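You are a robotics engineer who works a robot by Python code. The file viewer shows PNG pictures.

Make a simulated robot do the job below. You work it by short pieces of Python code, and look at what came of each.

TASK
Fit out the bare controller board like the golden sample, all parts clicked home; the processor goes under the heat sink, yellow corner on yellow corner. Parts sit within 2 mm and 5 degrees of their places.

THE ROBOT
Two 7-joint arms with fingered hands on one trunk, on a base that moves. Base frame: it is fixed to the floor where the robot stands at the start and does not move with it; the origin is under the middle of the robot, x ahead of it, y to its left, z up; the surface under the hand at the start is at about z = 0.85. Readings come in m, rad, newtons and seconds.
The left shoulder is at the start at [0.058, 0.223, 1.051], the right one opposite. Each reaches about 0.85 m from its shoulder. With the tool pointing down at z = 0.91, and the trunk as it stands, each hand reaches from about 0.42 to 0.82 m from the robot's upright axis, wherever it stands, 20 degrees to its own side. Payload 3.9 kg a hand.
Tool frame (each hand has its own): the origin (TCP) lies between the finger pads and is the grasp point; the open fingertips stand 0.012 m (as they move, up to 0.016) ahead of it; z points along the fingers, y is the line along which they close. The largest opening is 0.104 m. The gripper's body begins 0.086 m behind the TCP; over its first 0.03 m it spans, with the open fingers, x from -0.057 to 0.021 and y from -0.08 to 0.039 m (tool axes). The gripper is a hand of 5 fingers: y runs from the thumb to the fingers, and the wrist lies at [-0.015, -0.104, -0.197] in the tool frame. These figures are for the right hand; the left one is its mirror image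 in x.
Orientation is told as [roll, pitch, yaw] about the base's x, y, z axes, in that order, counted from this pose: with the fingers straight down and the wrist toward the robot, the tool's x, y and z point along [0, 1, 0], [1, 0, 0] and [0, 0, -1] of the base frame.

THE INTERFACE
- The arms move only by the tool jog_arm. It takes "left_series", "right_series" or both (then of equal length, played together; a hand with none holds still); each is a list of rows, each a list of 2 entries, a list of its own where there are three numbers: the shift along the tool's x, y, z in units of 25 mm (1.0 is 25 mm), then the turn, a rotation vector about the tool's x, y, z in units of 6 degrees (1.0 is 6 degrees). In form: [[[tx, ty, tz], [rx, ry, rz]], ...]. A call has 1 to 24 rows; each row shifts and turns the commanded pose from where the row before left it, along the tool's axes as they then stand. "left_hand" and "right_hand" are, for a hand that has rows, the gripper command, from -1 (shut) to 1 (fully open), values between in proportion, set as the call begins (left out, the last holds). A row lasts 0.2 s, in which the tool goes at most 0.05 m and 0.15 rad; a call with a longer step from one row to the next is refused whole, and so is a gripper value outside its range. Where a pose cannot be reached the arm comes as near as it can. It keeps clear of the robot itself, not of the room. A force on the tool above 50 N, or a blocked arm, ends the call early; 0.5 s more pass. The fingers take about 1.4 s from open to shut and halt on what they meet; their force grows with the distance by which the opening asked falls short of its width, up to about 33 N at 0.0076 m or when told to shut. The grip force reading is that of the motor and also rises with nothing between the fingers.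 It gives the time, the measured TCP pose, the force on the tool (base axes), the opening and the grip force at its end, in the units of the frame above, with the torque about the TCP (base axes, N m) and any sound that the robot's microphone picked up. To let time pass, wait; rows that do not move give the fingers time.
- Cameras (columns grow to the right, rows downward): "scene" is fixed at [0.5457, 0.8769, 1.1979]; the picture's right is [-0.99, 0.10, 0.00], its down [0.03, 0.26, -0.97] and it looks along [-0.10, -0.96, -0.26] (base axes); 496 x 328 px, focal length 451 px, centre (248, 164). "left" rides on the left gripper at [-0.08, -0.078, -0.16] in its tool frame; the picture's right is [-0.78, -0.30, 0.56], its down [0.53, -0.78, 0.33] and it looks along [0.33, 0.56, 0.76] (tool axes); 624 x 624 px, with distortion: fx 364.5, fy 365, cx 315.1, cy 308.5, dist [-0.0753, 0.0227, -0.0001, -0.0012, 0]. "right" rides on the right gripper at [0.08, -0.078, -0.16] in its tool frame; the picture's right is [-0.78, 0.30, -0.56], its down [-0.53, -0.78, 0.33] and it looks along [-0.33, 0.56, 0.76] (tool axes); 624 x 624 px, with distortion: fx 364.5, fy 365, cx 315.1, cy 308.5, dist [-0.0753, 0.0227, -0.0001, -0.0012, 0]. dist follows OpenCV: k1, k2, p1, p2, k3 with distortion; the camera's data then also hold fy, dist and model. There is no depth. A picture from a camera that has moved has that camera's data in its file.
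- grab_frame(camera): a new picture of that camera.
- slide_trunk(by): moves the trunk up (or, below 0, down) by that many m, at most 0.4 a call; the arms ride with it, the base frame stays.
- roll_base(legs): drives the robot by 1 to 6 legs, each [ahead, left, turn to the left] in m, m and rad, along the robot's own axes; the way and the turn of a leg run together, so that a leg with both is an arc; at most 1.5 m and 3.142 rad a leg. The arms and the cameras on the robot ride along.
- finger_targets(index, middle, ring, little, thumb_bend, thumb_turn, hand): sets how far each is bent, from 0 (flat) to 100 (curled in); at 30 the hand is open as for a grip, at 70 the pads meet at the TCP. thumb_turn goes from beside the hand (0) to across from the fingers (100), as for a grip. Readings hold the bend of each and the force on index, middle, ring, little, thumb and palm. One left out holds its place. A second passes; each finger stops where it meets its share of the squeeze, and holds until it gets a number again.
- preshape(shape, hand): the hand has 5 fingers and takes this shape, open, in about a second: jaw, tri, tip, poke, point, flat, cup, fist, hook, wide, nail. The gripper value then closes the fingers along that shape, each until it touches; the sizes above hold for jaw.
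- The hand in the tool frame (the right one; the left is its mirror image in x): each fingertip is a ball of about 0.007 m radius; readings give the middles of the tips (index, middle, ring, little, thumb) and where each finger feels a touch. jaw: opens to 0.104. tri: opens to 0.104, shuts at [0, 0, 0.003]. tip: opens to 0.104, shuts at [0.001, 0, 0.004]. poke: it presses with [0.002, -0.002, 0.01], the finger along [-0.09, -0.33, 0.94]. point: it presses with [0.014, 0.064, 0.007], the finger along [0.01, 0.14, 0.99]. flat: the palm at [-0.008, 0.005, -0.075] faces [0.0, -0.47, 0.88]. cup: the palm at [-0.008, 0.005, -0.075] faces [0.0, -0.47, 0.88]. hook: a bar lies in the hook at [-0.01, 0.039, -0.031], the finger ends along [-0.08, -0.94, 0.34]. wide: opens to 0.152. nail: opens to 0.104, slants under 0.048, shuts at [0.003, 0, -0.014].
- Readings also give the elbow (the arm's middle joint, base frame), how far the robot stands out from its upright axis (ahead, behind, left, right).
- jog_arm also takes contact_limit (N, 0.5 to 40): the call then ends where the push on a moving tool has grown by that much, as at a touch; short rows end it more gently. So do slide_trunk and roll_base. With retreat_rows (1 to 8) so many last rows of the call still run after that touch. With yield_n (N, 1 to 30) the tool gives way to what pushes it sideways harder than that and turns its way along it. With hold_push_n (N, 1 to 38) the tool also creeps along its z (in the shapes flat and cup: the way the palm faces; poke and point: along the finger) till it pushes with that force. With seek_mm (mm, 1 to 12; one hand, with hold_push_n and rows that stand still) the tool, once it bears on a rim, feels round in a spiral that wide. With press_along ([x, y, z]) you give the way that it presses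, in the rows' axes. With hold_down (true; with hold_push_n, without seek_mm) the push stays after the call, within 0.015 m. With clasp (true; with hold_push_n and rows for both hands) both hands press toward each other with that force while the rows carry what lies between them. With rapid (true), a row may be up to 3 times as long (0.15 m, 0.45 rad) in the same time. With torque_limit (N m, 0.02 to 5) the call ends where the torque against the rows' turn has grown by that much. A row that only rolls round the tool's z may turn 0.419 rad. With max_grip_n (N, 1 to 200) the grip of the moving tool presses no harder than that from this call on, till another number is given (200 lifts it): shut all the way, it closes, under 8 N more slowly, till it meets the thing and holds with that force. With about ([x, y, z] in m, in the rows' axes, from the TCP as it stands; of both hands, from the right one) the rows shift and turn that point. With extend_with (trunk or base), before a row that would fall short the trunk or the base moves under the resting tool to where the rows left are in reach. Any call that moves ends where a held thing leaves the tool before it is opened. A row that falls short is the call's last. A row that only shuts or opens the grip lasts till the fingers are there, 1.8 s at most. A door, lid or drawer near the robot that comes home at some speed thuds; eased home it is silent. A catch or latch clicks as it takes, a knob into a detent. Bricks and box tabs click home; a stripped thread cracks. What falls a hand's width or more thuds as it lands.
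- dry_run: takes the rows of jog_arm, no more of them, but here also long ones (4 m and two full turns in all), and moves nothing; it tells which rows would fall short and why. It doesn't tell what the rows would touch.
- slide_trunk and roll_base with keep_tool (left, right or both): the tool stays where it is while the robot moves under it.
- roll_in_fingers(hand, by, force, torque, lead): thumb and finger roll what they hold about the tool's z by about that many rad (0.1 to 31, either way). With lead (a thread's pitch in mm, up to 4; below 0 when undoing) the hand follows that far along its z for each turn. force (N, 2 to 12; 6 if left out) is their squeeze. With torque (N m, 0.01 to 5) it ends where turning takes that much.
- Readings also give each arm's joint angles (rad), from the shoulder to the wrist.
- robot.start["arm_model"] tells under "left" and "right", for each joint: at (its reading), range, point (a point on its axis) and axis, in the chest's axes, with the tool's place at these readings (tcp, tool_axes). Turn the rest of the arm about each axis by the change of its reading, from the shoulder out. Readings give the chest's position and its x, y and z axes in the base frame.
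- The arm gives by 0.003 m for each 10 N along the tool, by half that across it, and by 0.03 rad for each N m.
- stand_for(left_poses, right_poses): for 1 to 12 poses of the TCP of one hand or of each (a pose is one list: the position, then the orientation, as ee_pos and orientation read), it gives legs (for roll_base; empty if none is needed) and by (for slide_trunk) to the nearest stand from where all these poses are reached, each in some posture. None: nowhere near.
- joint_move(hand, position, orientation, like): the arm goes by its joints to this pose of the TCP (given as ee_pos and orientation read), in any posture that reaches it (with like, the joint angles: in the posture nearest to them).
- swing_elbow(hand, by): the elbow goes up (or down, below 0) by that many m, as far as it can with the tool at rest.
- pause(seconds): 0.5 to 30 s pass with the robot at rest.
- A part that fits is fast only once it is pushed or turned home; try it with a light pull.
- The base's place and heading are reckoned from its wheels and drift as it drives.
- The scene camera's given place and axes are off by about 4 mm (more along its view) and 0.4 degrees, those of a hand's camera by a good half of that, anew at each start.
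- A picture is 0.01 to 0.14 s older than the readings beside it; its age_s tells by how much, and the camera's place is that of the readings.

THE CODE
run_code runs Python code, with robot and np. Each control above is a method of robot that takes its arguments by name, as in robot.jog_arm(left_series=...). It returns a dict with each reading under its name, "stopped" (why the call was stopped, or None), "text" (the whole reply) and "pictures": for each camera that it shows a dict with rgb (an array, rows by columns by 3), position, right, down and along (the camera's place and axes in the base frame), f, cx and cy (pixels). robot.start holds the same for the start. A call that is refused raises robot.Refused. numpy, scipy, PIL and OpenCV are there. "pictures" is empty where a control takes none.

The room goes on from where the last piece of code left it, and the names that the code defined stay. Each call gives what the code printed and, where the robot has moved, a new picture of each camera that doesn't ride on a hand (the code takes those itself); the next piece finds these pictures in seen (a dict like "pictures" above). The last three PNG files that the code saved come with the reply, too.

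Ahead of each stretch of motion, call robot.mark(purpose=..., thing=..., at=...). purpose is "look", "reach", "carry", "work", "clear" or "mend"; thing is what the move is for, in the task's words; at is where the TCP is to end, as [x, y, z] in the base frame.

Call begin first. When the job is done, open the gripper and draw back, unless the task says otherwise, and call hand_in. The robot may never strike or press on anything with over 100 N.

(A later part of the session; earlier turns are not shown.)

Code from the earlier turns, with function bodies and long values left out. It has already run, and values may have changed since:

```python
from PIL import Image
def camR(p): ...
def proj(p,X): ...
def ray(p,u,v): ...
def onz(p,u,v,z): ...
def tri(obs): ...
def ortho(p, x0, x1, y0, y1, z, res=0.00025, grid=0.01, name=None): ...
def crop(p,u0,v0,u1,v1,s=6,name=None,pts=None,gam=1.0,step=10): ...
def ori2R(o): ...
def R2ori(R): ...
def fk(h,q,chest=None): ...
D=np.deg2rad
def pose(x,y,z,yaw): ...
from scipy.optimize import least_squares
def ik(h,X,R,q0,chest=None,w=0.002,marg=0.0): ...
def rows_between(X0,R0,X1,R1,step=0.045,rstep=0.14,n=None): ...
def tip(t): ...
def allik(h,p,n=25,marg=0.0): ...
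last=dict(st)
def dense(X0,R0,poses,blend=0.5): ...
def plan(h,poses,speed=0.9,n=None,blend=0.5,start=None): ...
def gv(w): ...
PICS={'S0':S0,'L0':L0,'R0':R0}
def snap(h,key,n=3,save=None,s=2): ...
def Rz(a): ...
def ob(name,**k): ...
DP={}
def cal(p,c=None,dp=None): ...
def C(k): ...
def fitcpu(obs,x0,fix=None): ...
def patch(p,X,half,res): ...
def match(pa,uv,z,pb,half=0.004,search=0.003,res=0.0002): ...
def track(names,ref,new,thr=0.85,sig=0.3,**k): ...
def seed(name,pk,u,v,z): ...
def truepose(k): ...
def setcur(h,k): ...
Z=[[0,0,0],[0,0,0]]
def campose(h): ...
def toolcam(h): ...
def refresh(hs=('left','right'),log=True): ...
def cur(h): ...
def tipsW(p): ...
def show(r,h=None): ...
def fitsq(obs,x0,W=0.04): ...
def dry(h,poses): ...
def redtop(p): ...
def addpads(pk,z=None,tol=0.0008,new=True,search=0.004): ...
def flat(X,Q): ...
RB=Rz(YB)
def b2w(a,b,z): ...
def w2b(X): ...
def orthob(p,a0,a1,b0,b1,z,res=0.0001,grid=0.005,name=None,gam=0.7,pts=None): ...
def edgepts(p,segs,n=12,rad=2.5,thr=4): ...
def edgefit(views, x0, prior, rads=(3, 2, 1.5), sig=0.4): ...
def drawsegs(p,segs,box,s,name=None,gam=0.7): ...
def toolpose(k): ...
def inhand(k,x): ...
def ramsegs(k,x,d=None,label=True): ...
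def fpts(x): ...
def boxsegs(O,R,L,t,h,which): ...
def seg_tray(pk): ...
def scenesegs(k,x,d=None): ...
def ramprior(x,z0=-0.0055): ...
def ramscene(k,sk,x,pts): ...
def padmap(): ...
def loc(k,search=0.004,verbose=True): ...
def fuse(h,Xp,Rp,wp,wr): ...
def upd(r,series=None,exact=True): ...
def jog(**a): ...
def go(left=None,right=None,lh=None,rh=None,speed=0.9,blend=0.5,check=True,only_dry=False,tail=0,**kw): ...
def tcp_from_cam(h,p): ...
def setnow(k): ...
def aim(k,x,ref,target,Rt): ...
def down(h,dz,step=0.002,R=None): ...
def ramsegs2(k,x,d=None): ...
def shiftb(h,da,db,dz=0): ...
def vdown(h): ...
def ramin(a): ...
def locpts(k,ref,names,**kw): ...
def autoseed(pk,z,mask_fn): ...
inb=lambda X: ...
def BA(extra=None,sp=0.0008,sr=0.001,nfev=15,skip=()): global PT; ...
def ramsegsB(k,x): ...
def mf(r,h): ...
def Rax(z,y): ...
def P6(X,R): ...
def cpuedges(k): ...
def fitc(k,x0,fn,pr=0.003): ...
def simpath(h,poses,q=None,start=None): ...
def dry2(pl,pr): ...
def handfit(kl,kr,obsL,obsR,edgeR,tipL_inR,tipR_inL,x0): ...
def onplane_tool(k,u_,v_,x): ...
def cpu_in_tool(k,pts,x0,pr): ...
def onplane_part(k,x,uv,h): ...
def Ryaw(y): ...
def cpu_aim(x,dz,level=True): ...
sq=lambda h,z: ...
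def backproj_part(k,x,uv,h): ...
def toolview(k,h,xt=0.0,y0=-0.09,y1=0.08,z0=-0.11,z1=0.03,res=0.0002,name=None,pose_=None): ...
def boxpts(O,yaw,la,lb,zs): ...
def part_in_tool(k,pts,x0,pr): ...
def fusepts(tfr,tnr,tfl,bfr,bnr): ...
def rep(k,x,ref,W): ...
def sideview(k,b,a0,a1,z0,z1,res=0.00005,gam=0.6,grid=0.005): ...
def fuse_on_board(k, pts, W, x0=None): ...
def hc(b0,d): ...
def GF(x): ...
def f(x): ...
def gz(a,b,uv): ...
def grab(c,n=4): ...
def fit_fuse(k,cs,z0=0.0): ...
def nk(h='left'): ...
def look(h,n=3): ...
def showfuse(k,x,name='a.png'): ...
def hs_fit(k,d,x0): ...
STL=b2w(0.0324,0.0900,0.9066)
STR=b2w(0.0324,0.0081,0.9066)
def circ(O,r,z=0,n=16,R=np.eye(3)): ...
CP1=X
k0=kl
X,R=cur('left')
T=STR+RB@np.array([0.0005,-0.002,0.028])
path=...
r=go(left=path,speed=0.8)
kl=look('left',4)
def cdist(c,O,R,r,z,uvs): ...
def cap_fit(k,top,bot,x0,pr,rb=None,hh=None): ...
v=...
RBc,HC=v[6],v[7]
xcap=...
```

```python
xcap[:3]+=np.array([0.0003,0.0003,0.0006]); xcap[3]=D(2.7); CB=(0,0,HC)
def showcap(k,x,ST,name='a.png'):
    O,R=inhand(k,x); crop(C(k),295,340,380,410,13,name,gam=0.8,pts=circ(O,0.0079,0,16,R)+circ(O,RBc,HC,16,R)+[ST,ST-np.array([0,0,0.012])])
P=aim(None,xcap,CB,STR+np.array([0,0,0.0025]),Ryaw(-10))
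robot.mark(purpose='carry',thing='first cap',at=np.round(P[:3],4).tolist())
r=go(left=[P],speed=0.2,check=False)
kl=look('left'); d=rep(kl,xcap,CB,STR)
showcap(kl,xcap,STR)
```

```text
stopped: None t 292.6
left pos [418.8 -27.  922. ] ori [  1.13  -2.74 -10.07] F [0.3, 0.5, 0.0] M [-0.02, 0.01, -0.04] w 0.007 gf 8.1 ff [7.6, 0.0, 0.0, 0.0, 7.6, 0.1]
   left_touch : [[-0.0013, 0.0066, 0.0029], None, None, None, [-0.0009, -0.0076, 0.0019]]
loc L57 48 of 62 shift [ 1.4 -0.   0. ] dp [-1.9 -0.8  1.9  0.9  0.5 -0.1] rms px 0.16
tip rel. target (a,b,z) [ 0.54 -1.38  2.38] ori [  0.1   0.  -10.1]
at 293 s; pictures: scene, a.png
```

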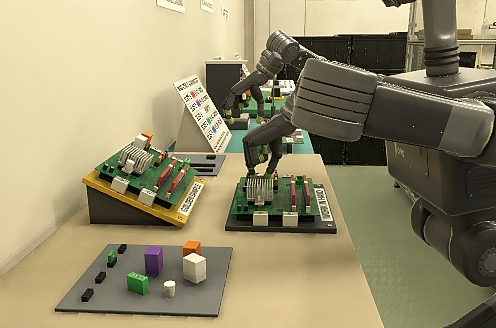

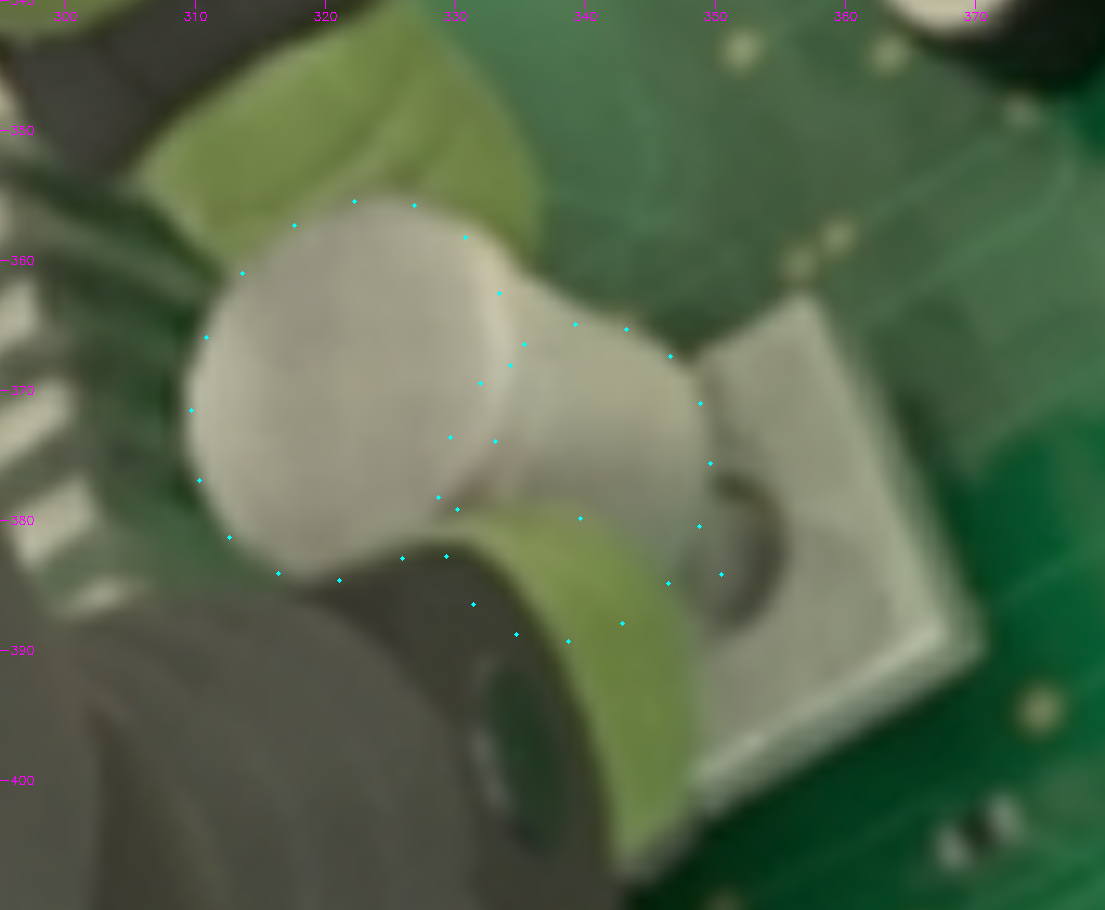

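```python
r=jog(left_series=[shiftb('left',-d[0],-d[1],0)])
kl=look('left'); d=rep(kl,xcap,CB,STR)
if np.abs(d[:2]).max()<0.0009:
    robot.mark(purpose='work',thing='first cap',at=np.round(STR+np.array([0,0,0.002]),4).tolist())
    r=jog(left_series=[shiftb('left',-d[0]*0.5,-d[1]*0.5,-0.0005)]+down('left',0.018,0.002),contact_limit=3.5); show(r,'left')
    kl=look('left'); d=rep(kl,xcap,CB,STR)
showcap(kl,xcap,STR)
```

```text
loc L58 53 of 62 shift [ 1.4  2.9 -0. ] dp [-1.4 -3.4  0.1  1.4  0.3  0.3] rms px 0.19
tip rel. target (a,b,z) [0.56 0.16 2.08] ori [  0.1  -0.  -10.1]
stopped: stopped in row 7 (left hand): the force on the tool changed by as much as was asked; the commanded pose now lies on the row's line, as far along as the tool got t 295.0
left pos [420.3 -27.3 911.1] ori [  1.21  -2.61 -10.12] F [-2.3, 2.0, -0.9] M [-0.02, -0.01, -0.02] w 0.0062 gf 8.6 ff [6.6, 0.0, 0.0, 0.0, 8.9, 0.0]
   left_touch : [[-0.0011, 0.005, 0.0025], None, None, None, [-0.0014, -0.0084, 0.0019]]
   stopped in row 7 (left hand) : the force on the tool changed by as much as was asked; the commanded pose now lies on the row's line, as far along as the tool got
loc L59 50 of 67 shift [0.4 0.2 0. ] dp [-0.9 -1.   1.6  1.2  0.3 -0.7] rms px 0.16
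tip rel. target (a,b,z) [ 0.92 -1.29 -6.33] ori [  0.2   0.2 -10.1]
at 295 s; pictures: scene, a.png
```

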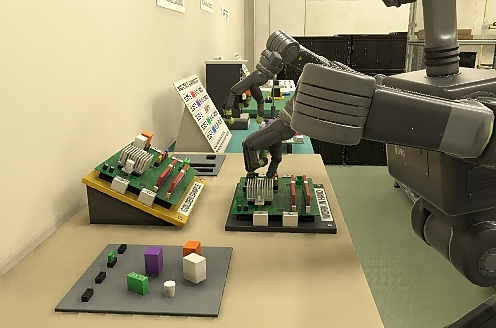

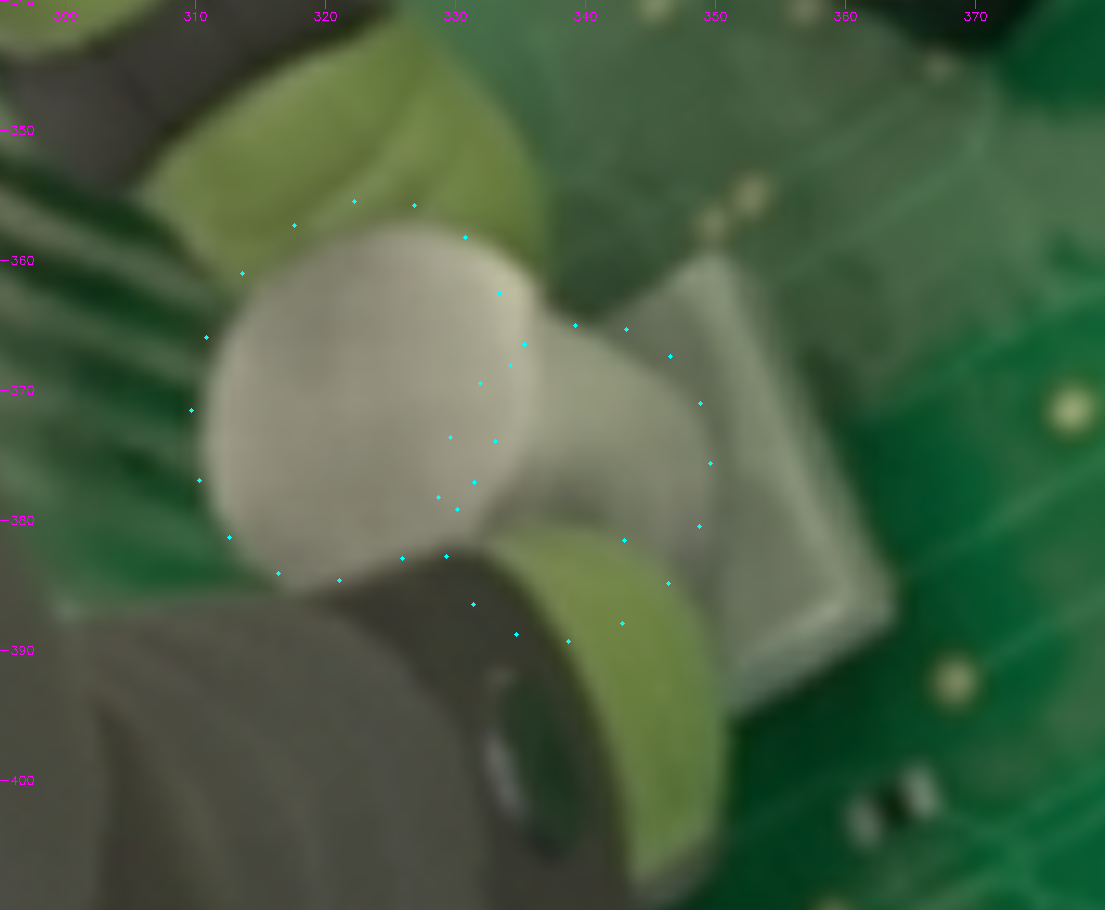

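```python
r=jog(left_series=[shiftb('left',-0.0013,0.001,0)]+[Z]*11,max_grip_n=13,hold_push_n=13,press_along=vdown('left')); show(r,'left')
kl=look('left'); d=rep(kl,xcap,CB,STR)
O,R=inhand(kl,xcap); crop(C(kl),295,340,380,410,13,'a.png',gam=0.8,pts=circ(STR,0.0079,0.0065)+circ(STR,0.007,-0.011))
```

```text
stopped: None t 297.8
left pos [419.5 -27.4 904.2] ori [  0.97  -3.05 -10.16] F [-1.3, 1.7, 12.2] M [0.0, 0.0, -0.02] w 0.009 gf 13.0 ff [15.3, 0.0, 0.0, 0.0, 15.9, 0.0]
   left_mean force : [-2.36, 2.06, 10.74]
   left_touch : [[-0.0004, 0.0051, 0.0043], None, None, None, [-0.0001, -0.008, 0.0029]]
   heard : snap
loc L60 57 of 70 shift [ 0.4  0.2 -0. ] dp [-0.8 -1.3  0.9  3.4  0.   0.1] rms px 0.16
tip rel. target (a,b,z) [  0.87  -1.79 -14.97] ori [  0.   -0.3 -10.1]
at 298 s; pictures: scene, a.png
```

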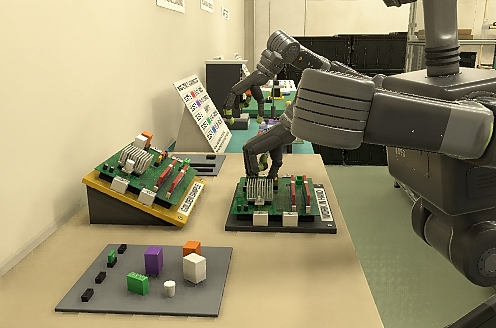

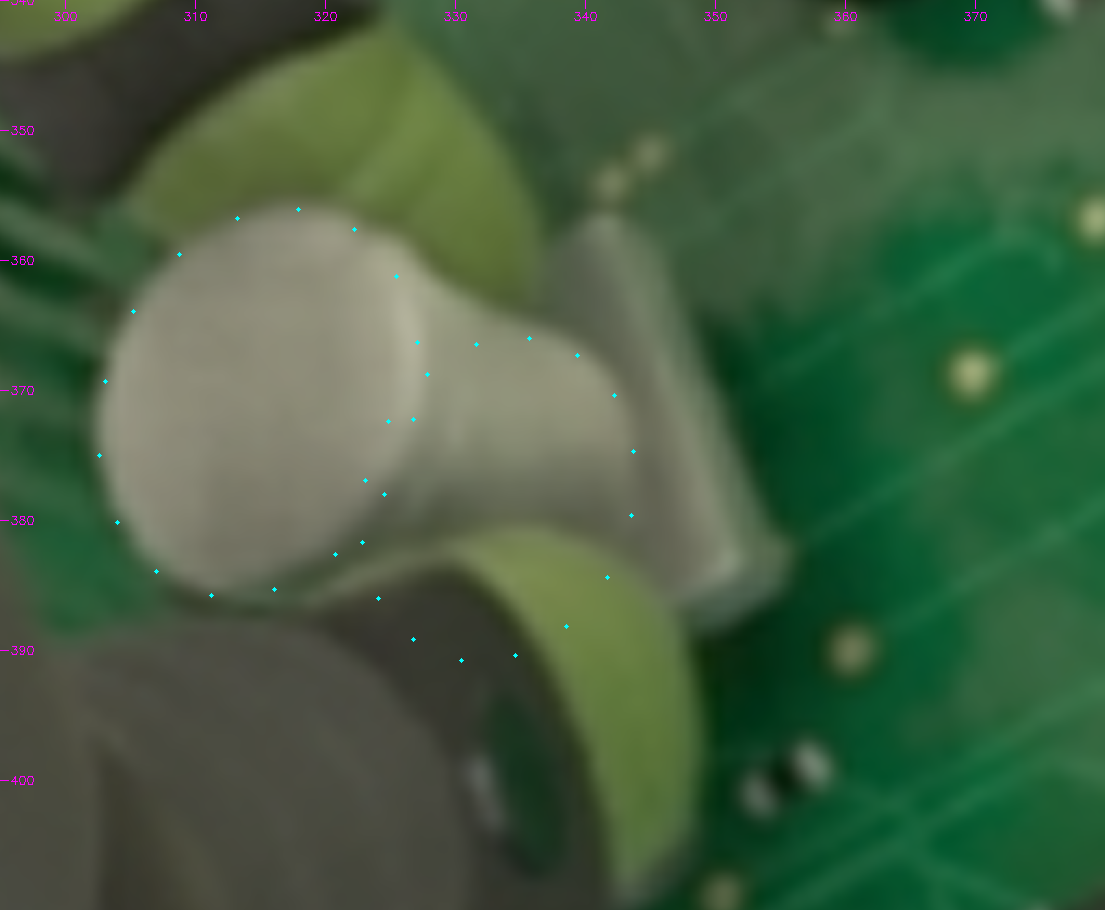

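```python
r=jog(left_series=[shiftb('left',-0.0003,0.0003,0.004)]*2+[Z,Z]); show(r,'left')
CP2=np.array([0.5917,0.3071,0.8738])
if 'heard' not in r:
    robot.mark(purpose='reach',thing='second cap',at=[0.5917,0.3071,0.897])
    X,R=cur('left')
    path=[pose(X[0],X[1]-0.001,0.945,-10),pose(X[0]+0.02,X[1]+0.04,0.962,-13),pose(0.50,0.19,0.955,-32),pose(CP2[0]-0.008,CP2[1]+0.004,0.94,-52),pose(CP2[0]-0.002,CP2[1]+0.002,0.903,-52)]
    rows=[Z,Z]+plan('left',path,0.8)
    t=robot.dry_run(left_series=rows)['text']; print(len(rows),t[:30],simpath('left',path))
    if 'every row' in t:
        r=jog(left_series=rows,left_hand=gv(0.027)); show(r,'left')
        kl=nk(); snap('left',kl,4,save='b.png')
        LN=['t_s0','t_s1','t_s2','t_s3','lt_fr','t_c0','t_c3','o_r0','o_r3','w_r0','w_r3','f_grn']
        locpts(kl,'L7',LN); setnow(kl)
        crop(C(kl),305,345,385,425,12,'a.png',gam=1.0,pts=circ(CP2,0.008)+circ(CP2,0.007,-0.0175))
        X,R=toolpose(kl); print(R.T@(CP2-X)*1000,last['left_fingertips'])
```

```text
stopped: None t 298.8
left pos [419.5 -25.6 906.7] ori [  1.21  -2.69 -10.2 ] F [0.5, 1.0, -1.6] M [0.01, 0.0, -0.06] w 0.0089 gf 13.0 ff [11.9, 0.0, 0.0, 0.1, 12.6, 0.0]
   left_mean force : [-0.52, 0.75, -0.67]
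   left_touch : [[-0.0013, 0.0046, 0.003], None, None, None, [-0.0004, -0.0082, 0.0033]]
15 every row is in reach
left fin {'q': array([ 1.67,  1.  , -1.31,  1.37,  1.83, -1.21, -0.58]), 'elbow': array([0.252, 0.487, 1.043]), 'wrist': array([0.537, 0.401, 1.1  ]), 'lowest_elbow': np.float64(1.043), 'err': np.float64(0.0)}
stopped: None t 304.1
left pos [586.  309.4 903.2] ori [  0.22   0.14 -51.57] F [0.5, 0.6, 0.5] M [0.01, 0.02, 0.01] w 0.0268 gf 0.1 ff [0.1, 0.0, 0.1, 0.0, 0.1, 0.0]
loc L61 3 dp [-0.2 -1.5 -0.8  0.   0.2  0.5] rms px 0.37
[ 3.6303  4.7936 29.3699] [[0.0002, 0.0213, 0.0036], [0.0083, -0.003, -0.0471], [0.0246, -0.0065, -0.0556], [0.0377, -0.0078, -0.0617], [0.0002, -0.0221, 0.0031]]
at 304 s; pictures: scene, b.png, a.png
```

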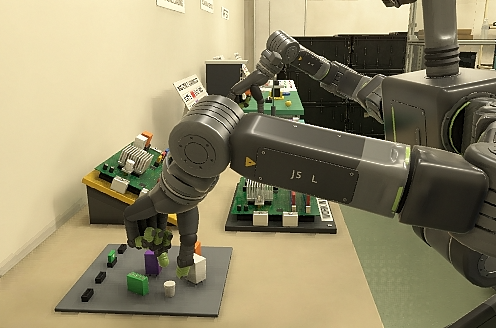

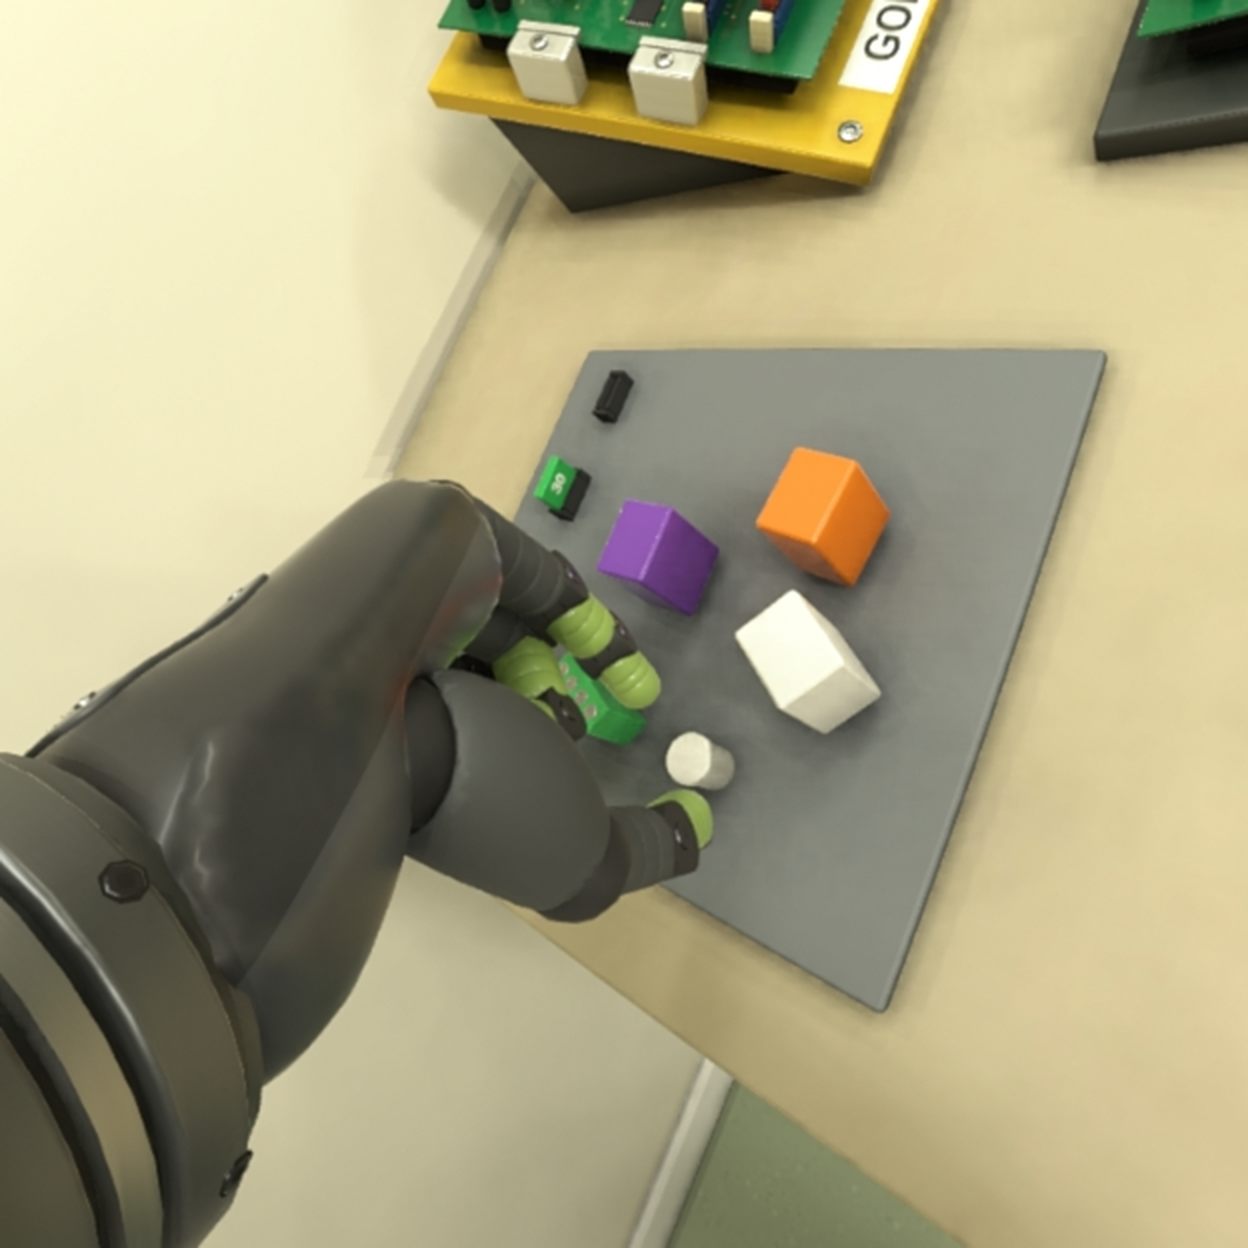

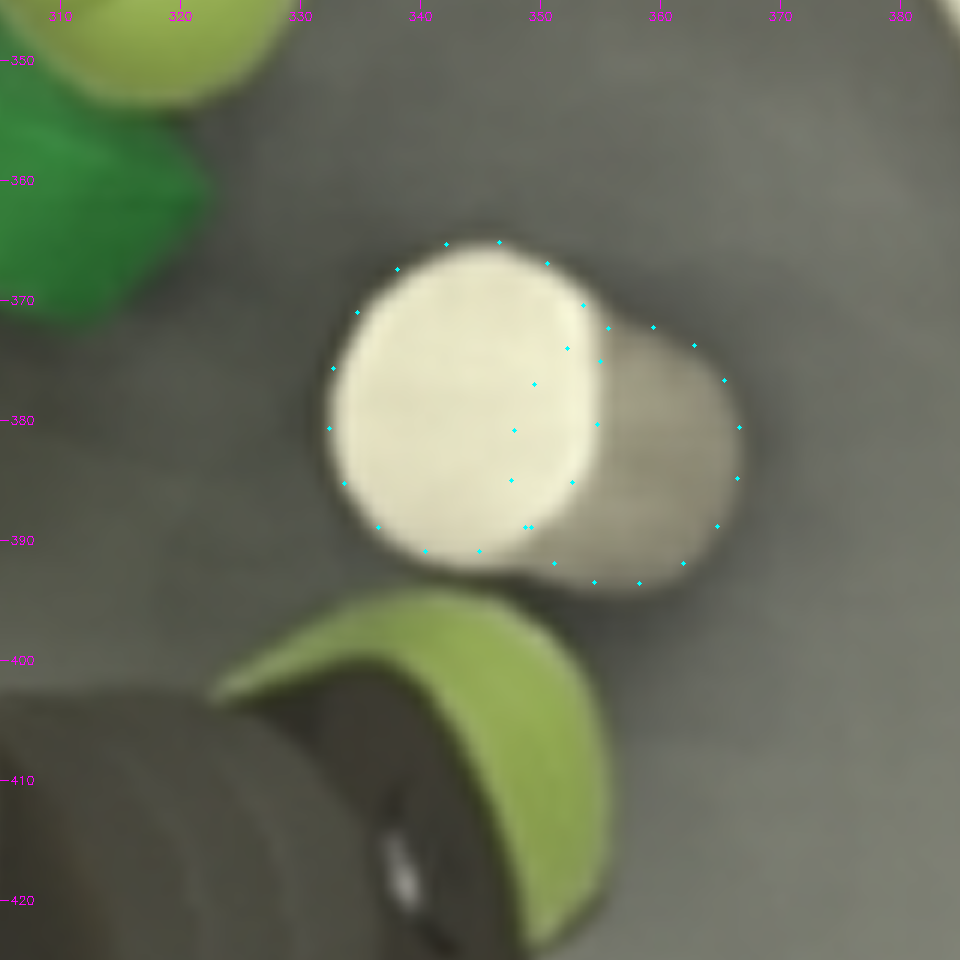

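```python
X,R=cur('left'); CP2=CP2+R@np.array([0.0001,-0.0005,0])
T0=X+R@np.array([0.0041,0.0045,0.013]); T=X+R@np.array([0.0041,0.0045,0.0324])
robot.mark(purpose='reach',thing='second cap',at=np.round(T,4).tolist())
r=jog(left_series=plan('left',[pose(*T0,-52),pose(*T,-52)],0.25),contact_limit=4); show(r,'left')
kl=nk(); snap('left',kl,3); DP[kl]=np.zeros(6)
crop(PICS[kl],295,330,375,410,12,'a.png',gam=1.0)
X,R=toolpose(kl); print(R.T@(CP2-X)*1000)
```

```text
stopped: None t 305.8
left pos [592.4 308.  870.6] ori [ -0.1   -0.09 -52.06] F [0.2, 0.7, -0.3] M [0.01, 0.0, -0.02] w 0.0268 gf 0.1 ff [0.0, 0.0, 0.0, 0.0, 0.1, 0.1]
[-2.4875  0.0938 -3.5205]
at 306 s; pictures: scene, a.png
```

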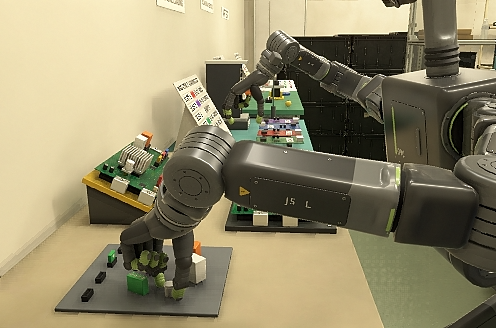

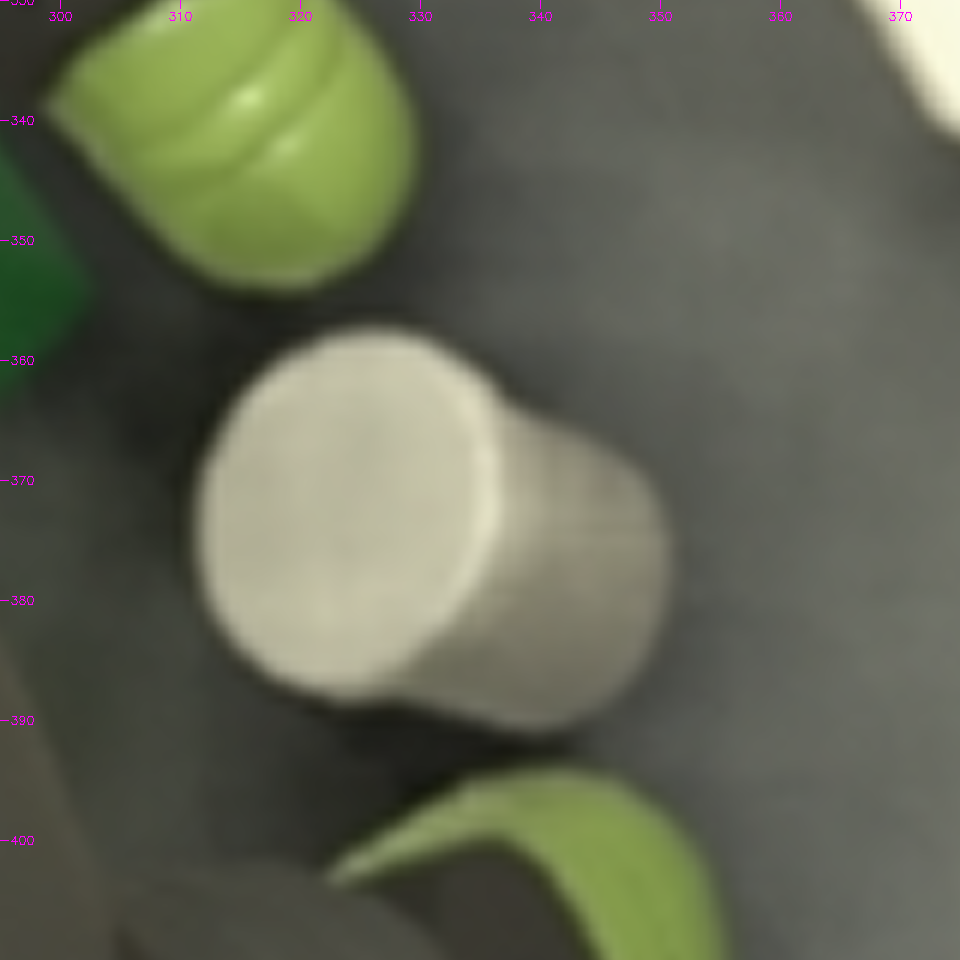

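```python
r=jog(left_series=[[[-0.0006/0.025,-0.0006/0.025,0],[0,0,0]]],left_hand=-1,max_grip_n=8); show(r,'left'); print(r['left_fingertips'])
t=r.get('left_touch')
if t and t[0] and t[4] and 0.005<r['left_gripper_width']<0.012 and abs(t[0][0]-t[4][0])<0.004:
    X,R=cur('left')
    T=STL+RB@np.array([0.0015,0.002,0.026])
    robot.mark(purpose='carry',thing='second cap',at=np.round(T,4).tolist())
    path=[pose(X[0],X[1],0.925,-52),pose(0.55,0.25,0.95,-42),pose(0.47,0.125,0.958,-20),pose(T[0]+0.002,T[1]+0.008,0.955,-10),pose(*T,-10)]
    r=go(left=path,speed=0.8)
    kl=look('left',4)
    crop(C(kl),295,335,385,415,12,'a.png',gam=0.8,pts=[STL,STL-np.array([0,0,0.011])])
```

```text
stopped: None t 307.4
left pos [591.7 308.3 870.6] ori [ -0.15  -0.15 -52.06] F [0.0, 0.3, 0.6] M [-0.01, 0.0, 0.0] w 0.0101 gf 7.5 ff [6.4, 0.1, 0.0, 0.0, 6.5, 0.1]
   left_touch : [[-0.0003, 0.0066, 0.0034], None, None, None, [-0.001, -0.0073, 0.0016]]
[[-0.0014, 0.0107, 0.0044], [0.0085, -0.0034, -0.052], [0.025, -0.0065, -0.0616], [0.036, -0.0078, -0.0654], [0.0007, -0.013, 0.0024]]
stopped: None t 310.1
left pos [436.7  54.7 932.1] ori [  0.06   0.02 -10.15] F [0.7, 0.1, -0.2] M [0.01, 0.02, -0.03] w 0.01 gf 8.2 ff [6.4, 0.0, 0.1, 0.0, 6.5, 0.0]
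   left_touch : [[0.0001, 0.0063, 0.0031], None, None, None, [-0.0012, -0.0065, 0.0016]]
loc L63 54 of 64 shift [-0.1  0.6  0. ] dp [ 0.1 -0.6 -0.   0.5 -0.1 -1.3] rms px 0.19
at 310 s; pictures: scene, a.png
```

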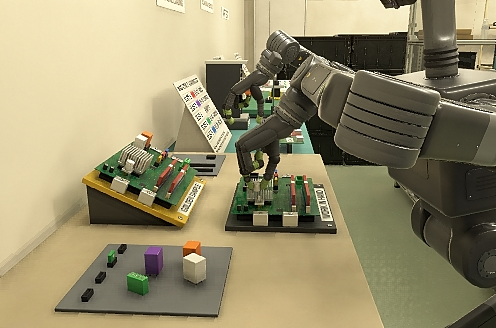

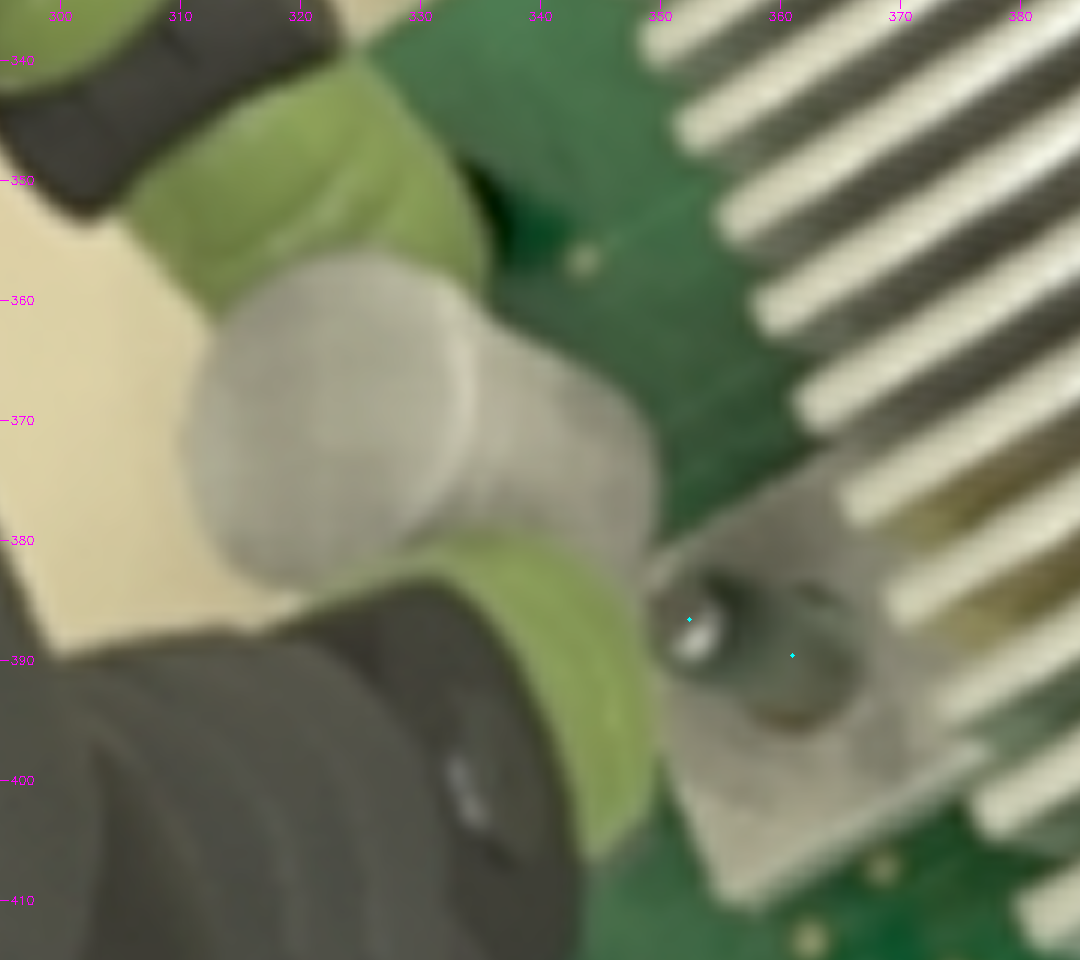

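```python
xcap=cap_fit(kl,[(309.8,372.0),(312,364.5),(318,357.8),(324.5,355.7),(331,358),(334.7,366.5),(332.5,375),(312,381),(317,384.5)],[(346,367.3),(348.8,371),(350,376),(349.2,381)],np.array([-0.0007,0.0,-0.0033,0,0,0]),np.array([.002,.0007,.0007,.1,.1,.01]),RBc,HC)[:6]
xcap[:3]+=np.array([0.0002,0.0002,0.0004])
rep(kl,xcap,CB,STL)
P=aim(None,xcap,CB,STL+np.array([0,0,0.0025]),Ryaw(-10))
robot.mark(purpose='carry',thing='second cap',at=np.round(P[:3],4).tolist())
r=go(left=[P],speed=0.2,check=False)
kl=look('left'); d=rep(kl,xcap,CB,STL)
if np.abs(d[:2]).max()>=0.0009:
    r=jog(left_series=[shiftb('left',-d[0],-d[1],0)]); kl=look('left'); d=rep(kl,xcap,CB,STL)
if np.abs(d[:2]).max()<0.0009:
    robot.mark(purpose='work',thing='second cap',at=np.round(STL+np.array([0,0,0.002]),4).tolist())
    r=jog(left_series=[shiftb('left',-d[0]*0.7,-d[1]*0.7,-0.0005)]+down('left',0.018,0.002),contact_limit=3.5); show(r,'left')
    kl=look('left'); d=rep(kl,xcap,CB,STL)
showcap(kl,xcap,STL)
```

```text
L63 [-0.7  0.2 -3.8] [ 4.2 -0.8  0. ] [ 7.  17.5] sd [0.3 0.3 0.5] [0.8 0.5] rms 0.53
tip rel. target (a,b,z) [ 3.23  0.23 12.72] ori [ -0.7   4.3 -10.3]
stopped: None t 312.0
left pos [432.5  53.9 922.4] ori [ 0.72 -4.26 -9.92] F [0.8, 0.2, 0.6] M [-0.03, 0.03, 0.0] w 0.01 gf 8.0 ff [6.5, 0.0, 0.0, 0.0, 6.5, 0.0]
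   left_touch : [[0.0001, 0.0064, 0.0027], None, None, None, [-0.0007, -0.007, 0.0021]]
loc L64 51 of 61 shift [ 0.5 -0.4  0. ] dp [-0.6  0.2  0.4  1.6  0.1 -2.2] rms px 0.23
tip rel. target (a,b,z) [-0.8   0.69  1.97] ori [-0.2 -0.  -9.8]
stopped: stopped in row 9 (left hand): the force on the tool changed by as much as was asked; the commanded pose now lies on the row's line, as far along as the tool got t 314.4
left pos [432.5  55.8 909.9] ori [ 0.61 -4.34 -9.81] F [0.6, -0.6, 2.2] M [0.05, -0.01, 0.0] w 0.01 gf 8.2 ff [7.1, 0.1, 0.1, 0.0, 6.8, 0.0]
   left_touch : [[-0.0001, 0.0073, 0.0019], None, None, None, [-0.0013, -0.0073, 0.002]]
   stopped in row 9 (left hand) : the force on the tool changed by as much as was asked; the commanded pose now lies on the row's line, as far along as the tool got
loc L65 48 of 58 shift [1.3 0.9 0. ] dp [-1.6 -1.   0.9  0.5  0.3 -1.1] rms px 0.13
tip rel. target (a,b,z) [-0.93  0.5  -9.51] ori [-0.2 -0.1 -9.9]
at 314 s; pictures: scene, a.png
```

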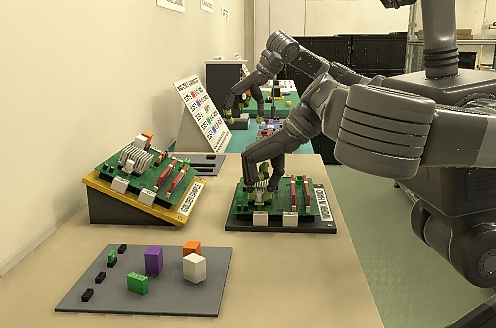

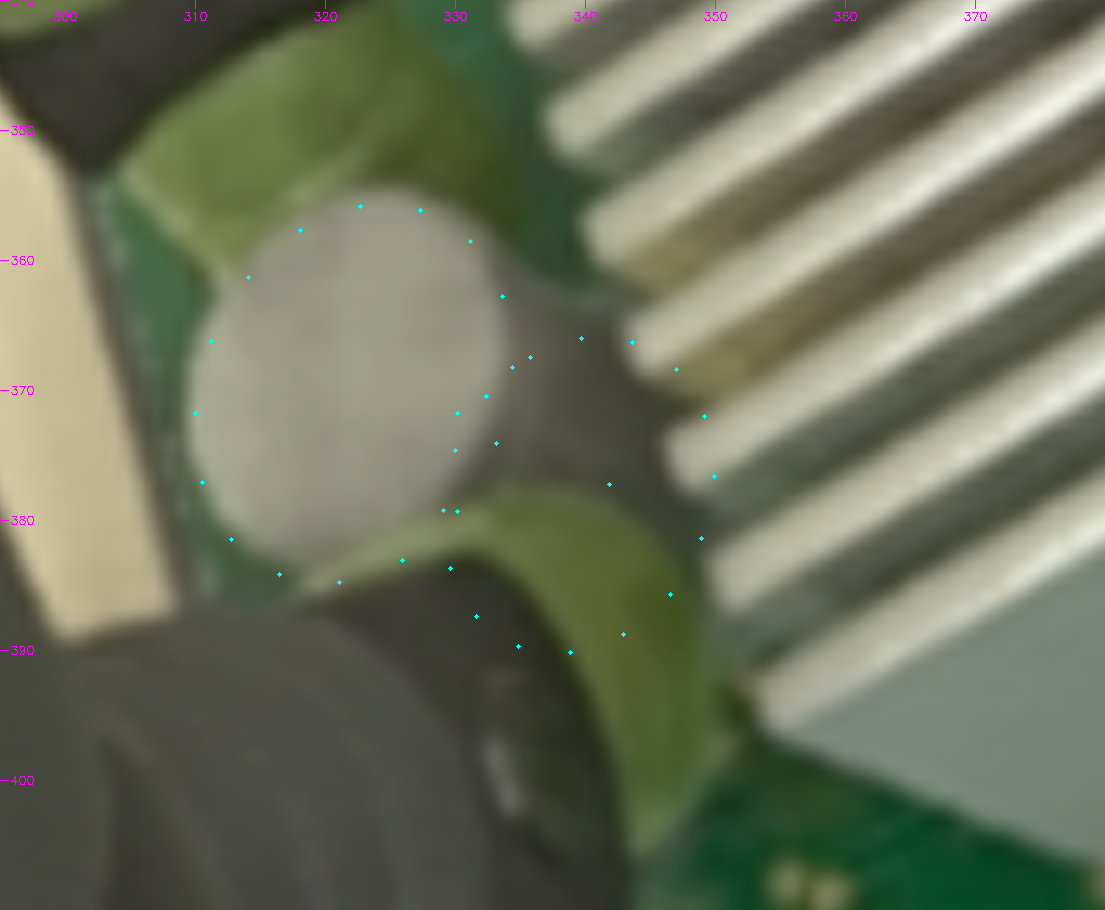

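```python
r=jog(left_series=[shiftb('left',0.0005,-0.0003,0)]+[Z]*9,max_grip_n=13,hold_push_n=13,press_along=vdown('left')); show(r,'left')
kl=look('left'); d=rep(kl,xcap,CB,STL)
crop(C(kl),290,340,375,410,13,'a.png',gam=0.8,pts=circ(STL,0.0079,0.0065))
```

```text
stopped: None t 316.7
left pos [432.7  54.  904.9] ori [ 0.48 -4.7  -9.82] F [0.1, 0.4, 12.1] M [0.02, 0.0, 0.0] w 0.0091 gf 12.6 ff [12.9, 0.1, 0.0, 0.1, 14.2, 0.0]
   left_mean force : [-0.45, 0.48, 9.9]
   left_touch : [[-0.001, 0.0059, 0.0034], None, None, None, [0.0011, -0.0072, 0.0026]]
   heard : snap
loc L66 48 of 59 shift [1.2 1.  0. ] dp [-1.  -1.  -0.5  0.5  0.4 -0.7] rms px 0.13
tip rel. target (a,b,z) [ -0.52  -0.77 -15.16] ori [-0.3 -0.4 -9.9]
at 317 s; pictures: scene, a.png
```

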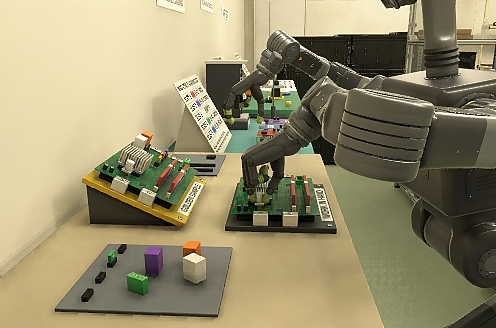

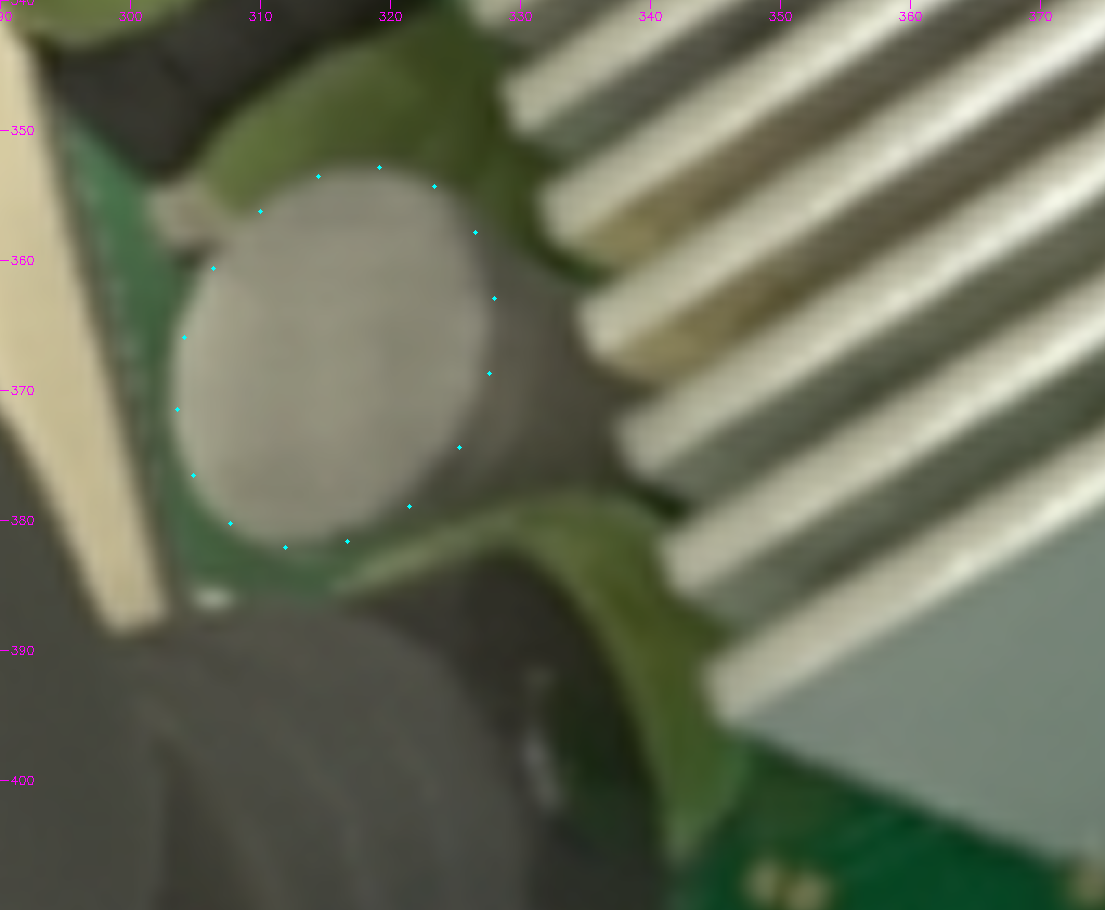

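```python
r=jog(left_series=[shiftb('left',0,0,0.004)]*2+[Z,Z]); show(r,'left')
def boxsegs(O,yaw,la,lb,h,cam=None,which='all'):
    p=boxpts(O,yaw,la,lb,[0,-h]); S=[(p[i],p[(i+1)%4]) for i in range(4)]
    ns=[Rz(D(yaw))@np.array(n) for n in((1,0,0),(0,-1,0),(-1,0,0),(0,1,0))]
    vis=[np.dot(ns[i],cam-(p[i]+p[(i+1)%4])/2)>0 for i in range(4)]
    for i in range(4):
        if vis[i]: S.append((p[4+i],p[4+(i+1)%4]))
        if vis[i] or vis[i-1]: S.append((p[i],p[4+i]))
    return [(a+(b-a)*0.1,a+(b-a)*0.9) for a,b in S]
RES={}
for nm,x0,ks in (('white',[0.5572,0.2753,0.8938,44,0.0207,0.0265,0.034],['L7','L61','L52','L53']),('orange',[0.5613,0.2299,0.8942,-17.3,0.0207,0.0265,0.034],['L7','L61','L52','L53']),('term',[0.6372,0.293,0.8798,54.5,0.012,0.030,0.024],['L7','L52','L53','L39'])):
    x0=np.array(x0); x0[3]=D(x0[3])
    views=[(C(k_),(lambda x,k_=k_:boxsegs(x[:3],np.rad2deg(x[3]),x[4],x[5],x[6],C(k_)['position']))) for k_ in ks]
    x,sd,rms=edgefit(views,x0,lambda x:(x-x0)/np.array([.002,.002,.002,.05,.001,.001,.003]))
    RES[nm]=x; print(nm,np.round(x[:3]*1000,1),np.round(np.rad2deg(x[3]),1),np.round(x[4:]*1000,1),rms)
ims=[]
for k_,box in (('L61',(280,210,460,390)),('L52',(220,450,430,624))):
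    S=sum([boxsegs(x[:3],np.rad2deg(x[3]),*x[4:],C(k_)['position']) for x in RES.values()],[])
    drawsegs(C(k_),S,np.array(box),5,'a.png' if k_=='L61' else 'b.png',gam=1.0)
```

```text
stopped: None t 317.7
left pos [432.2  55.4 905.8] ori [ 0.58 -4.29 -9.85] F [1.3, -0.7, 0.3] M [0.03, 0.02, -0.01] w 0.0075 gf 13.0 ff [12.8, 0.0, 0.0, 0.0, 10.8, 0.1]
   left_mean force : [1.2, -0.67, 0.17]
   left_touch : [[0.0, 0.0064, 0.0048], None, None, None, [-0.0008, -0.0074, 0.004]]
white [557.5 275.  894.2] 43.4 [20.7 26.4 32.3] 1.47660949277486
orange [561.4 230.  894.4] -17.8 [20.5 26.6 32.5] 1.250388431963013
term [637.3 293.  879.6] 53.5 [11.8 29.6 22.9] 0.9700100822003528
at 318 s; pictures: scene, a.png, b.png
```

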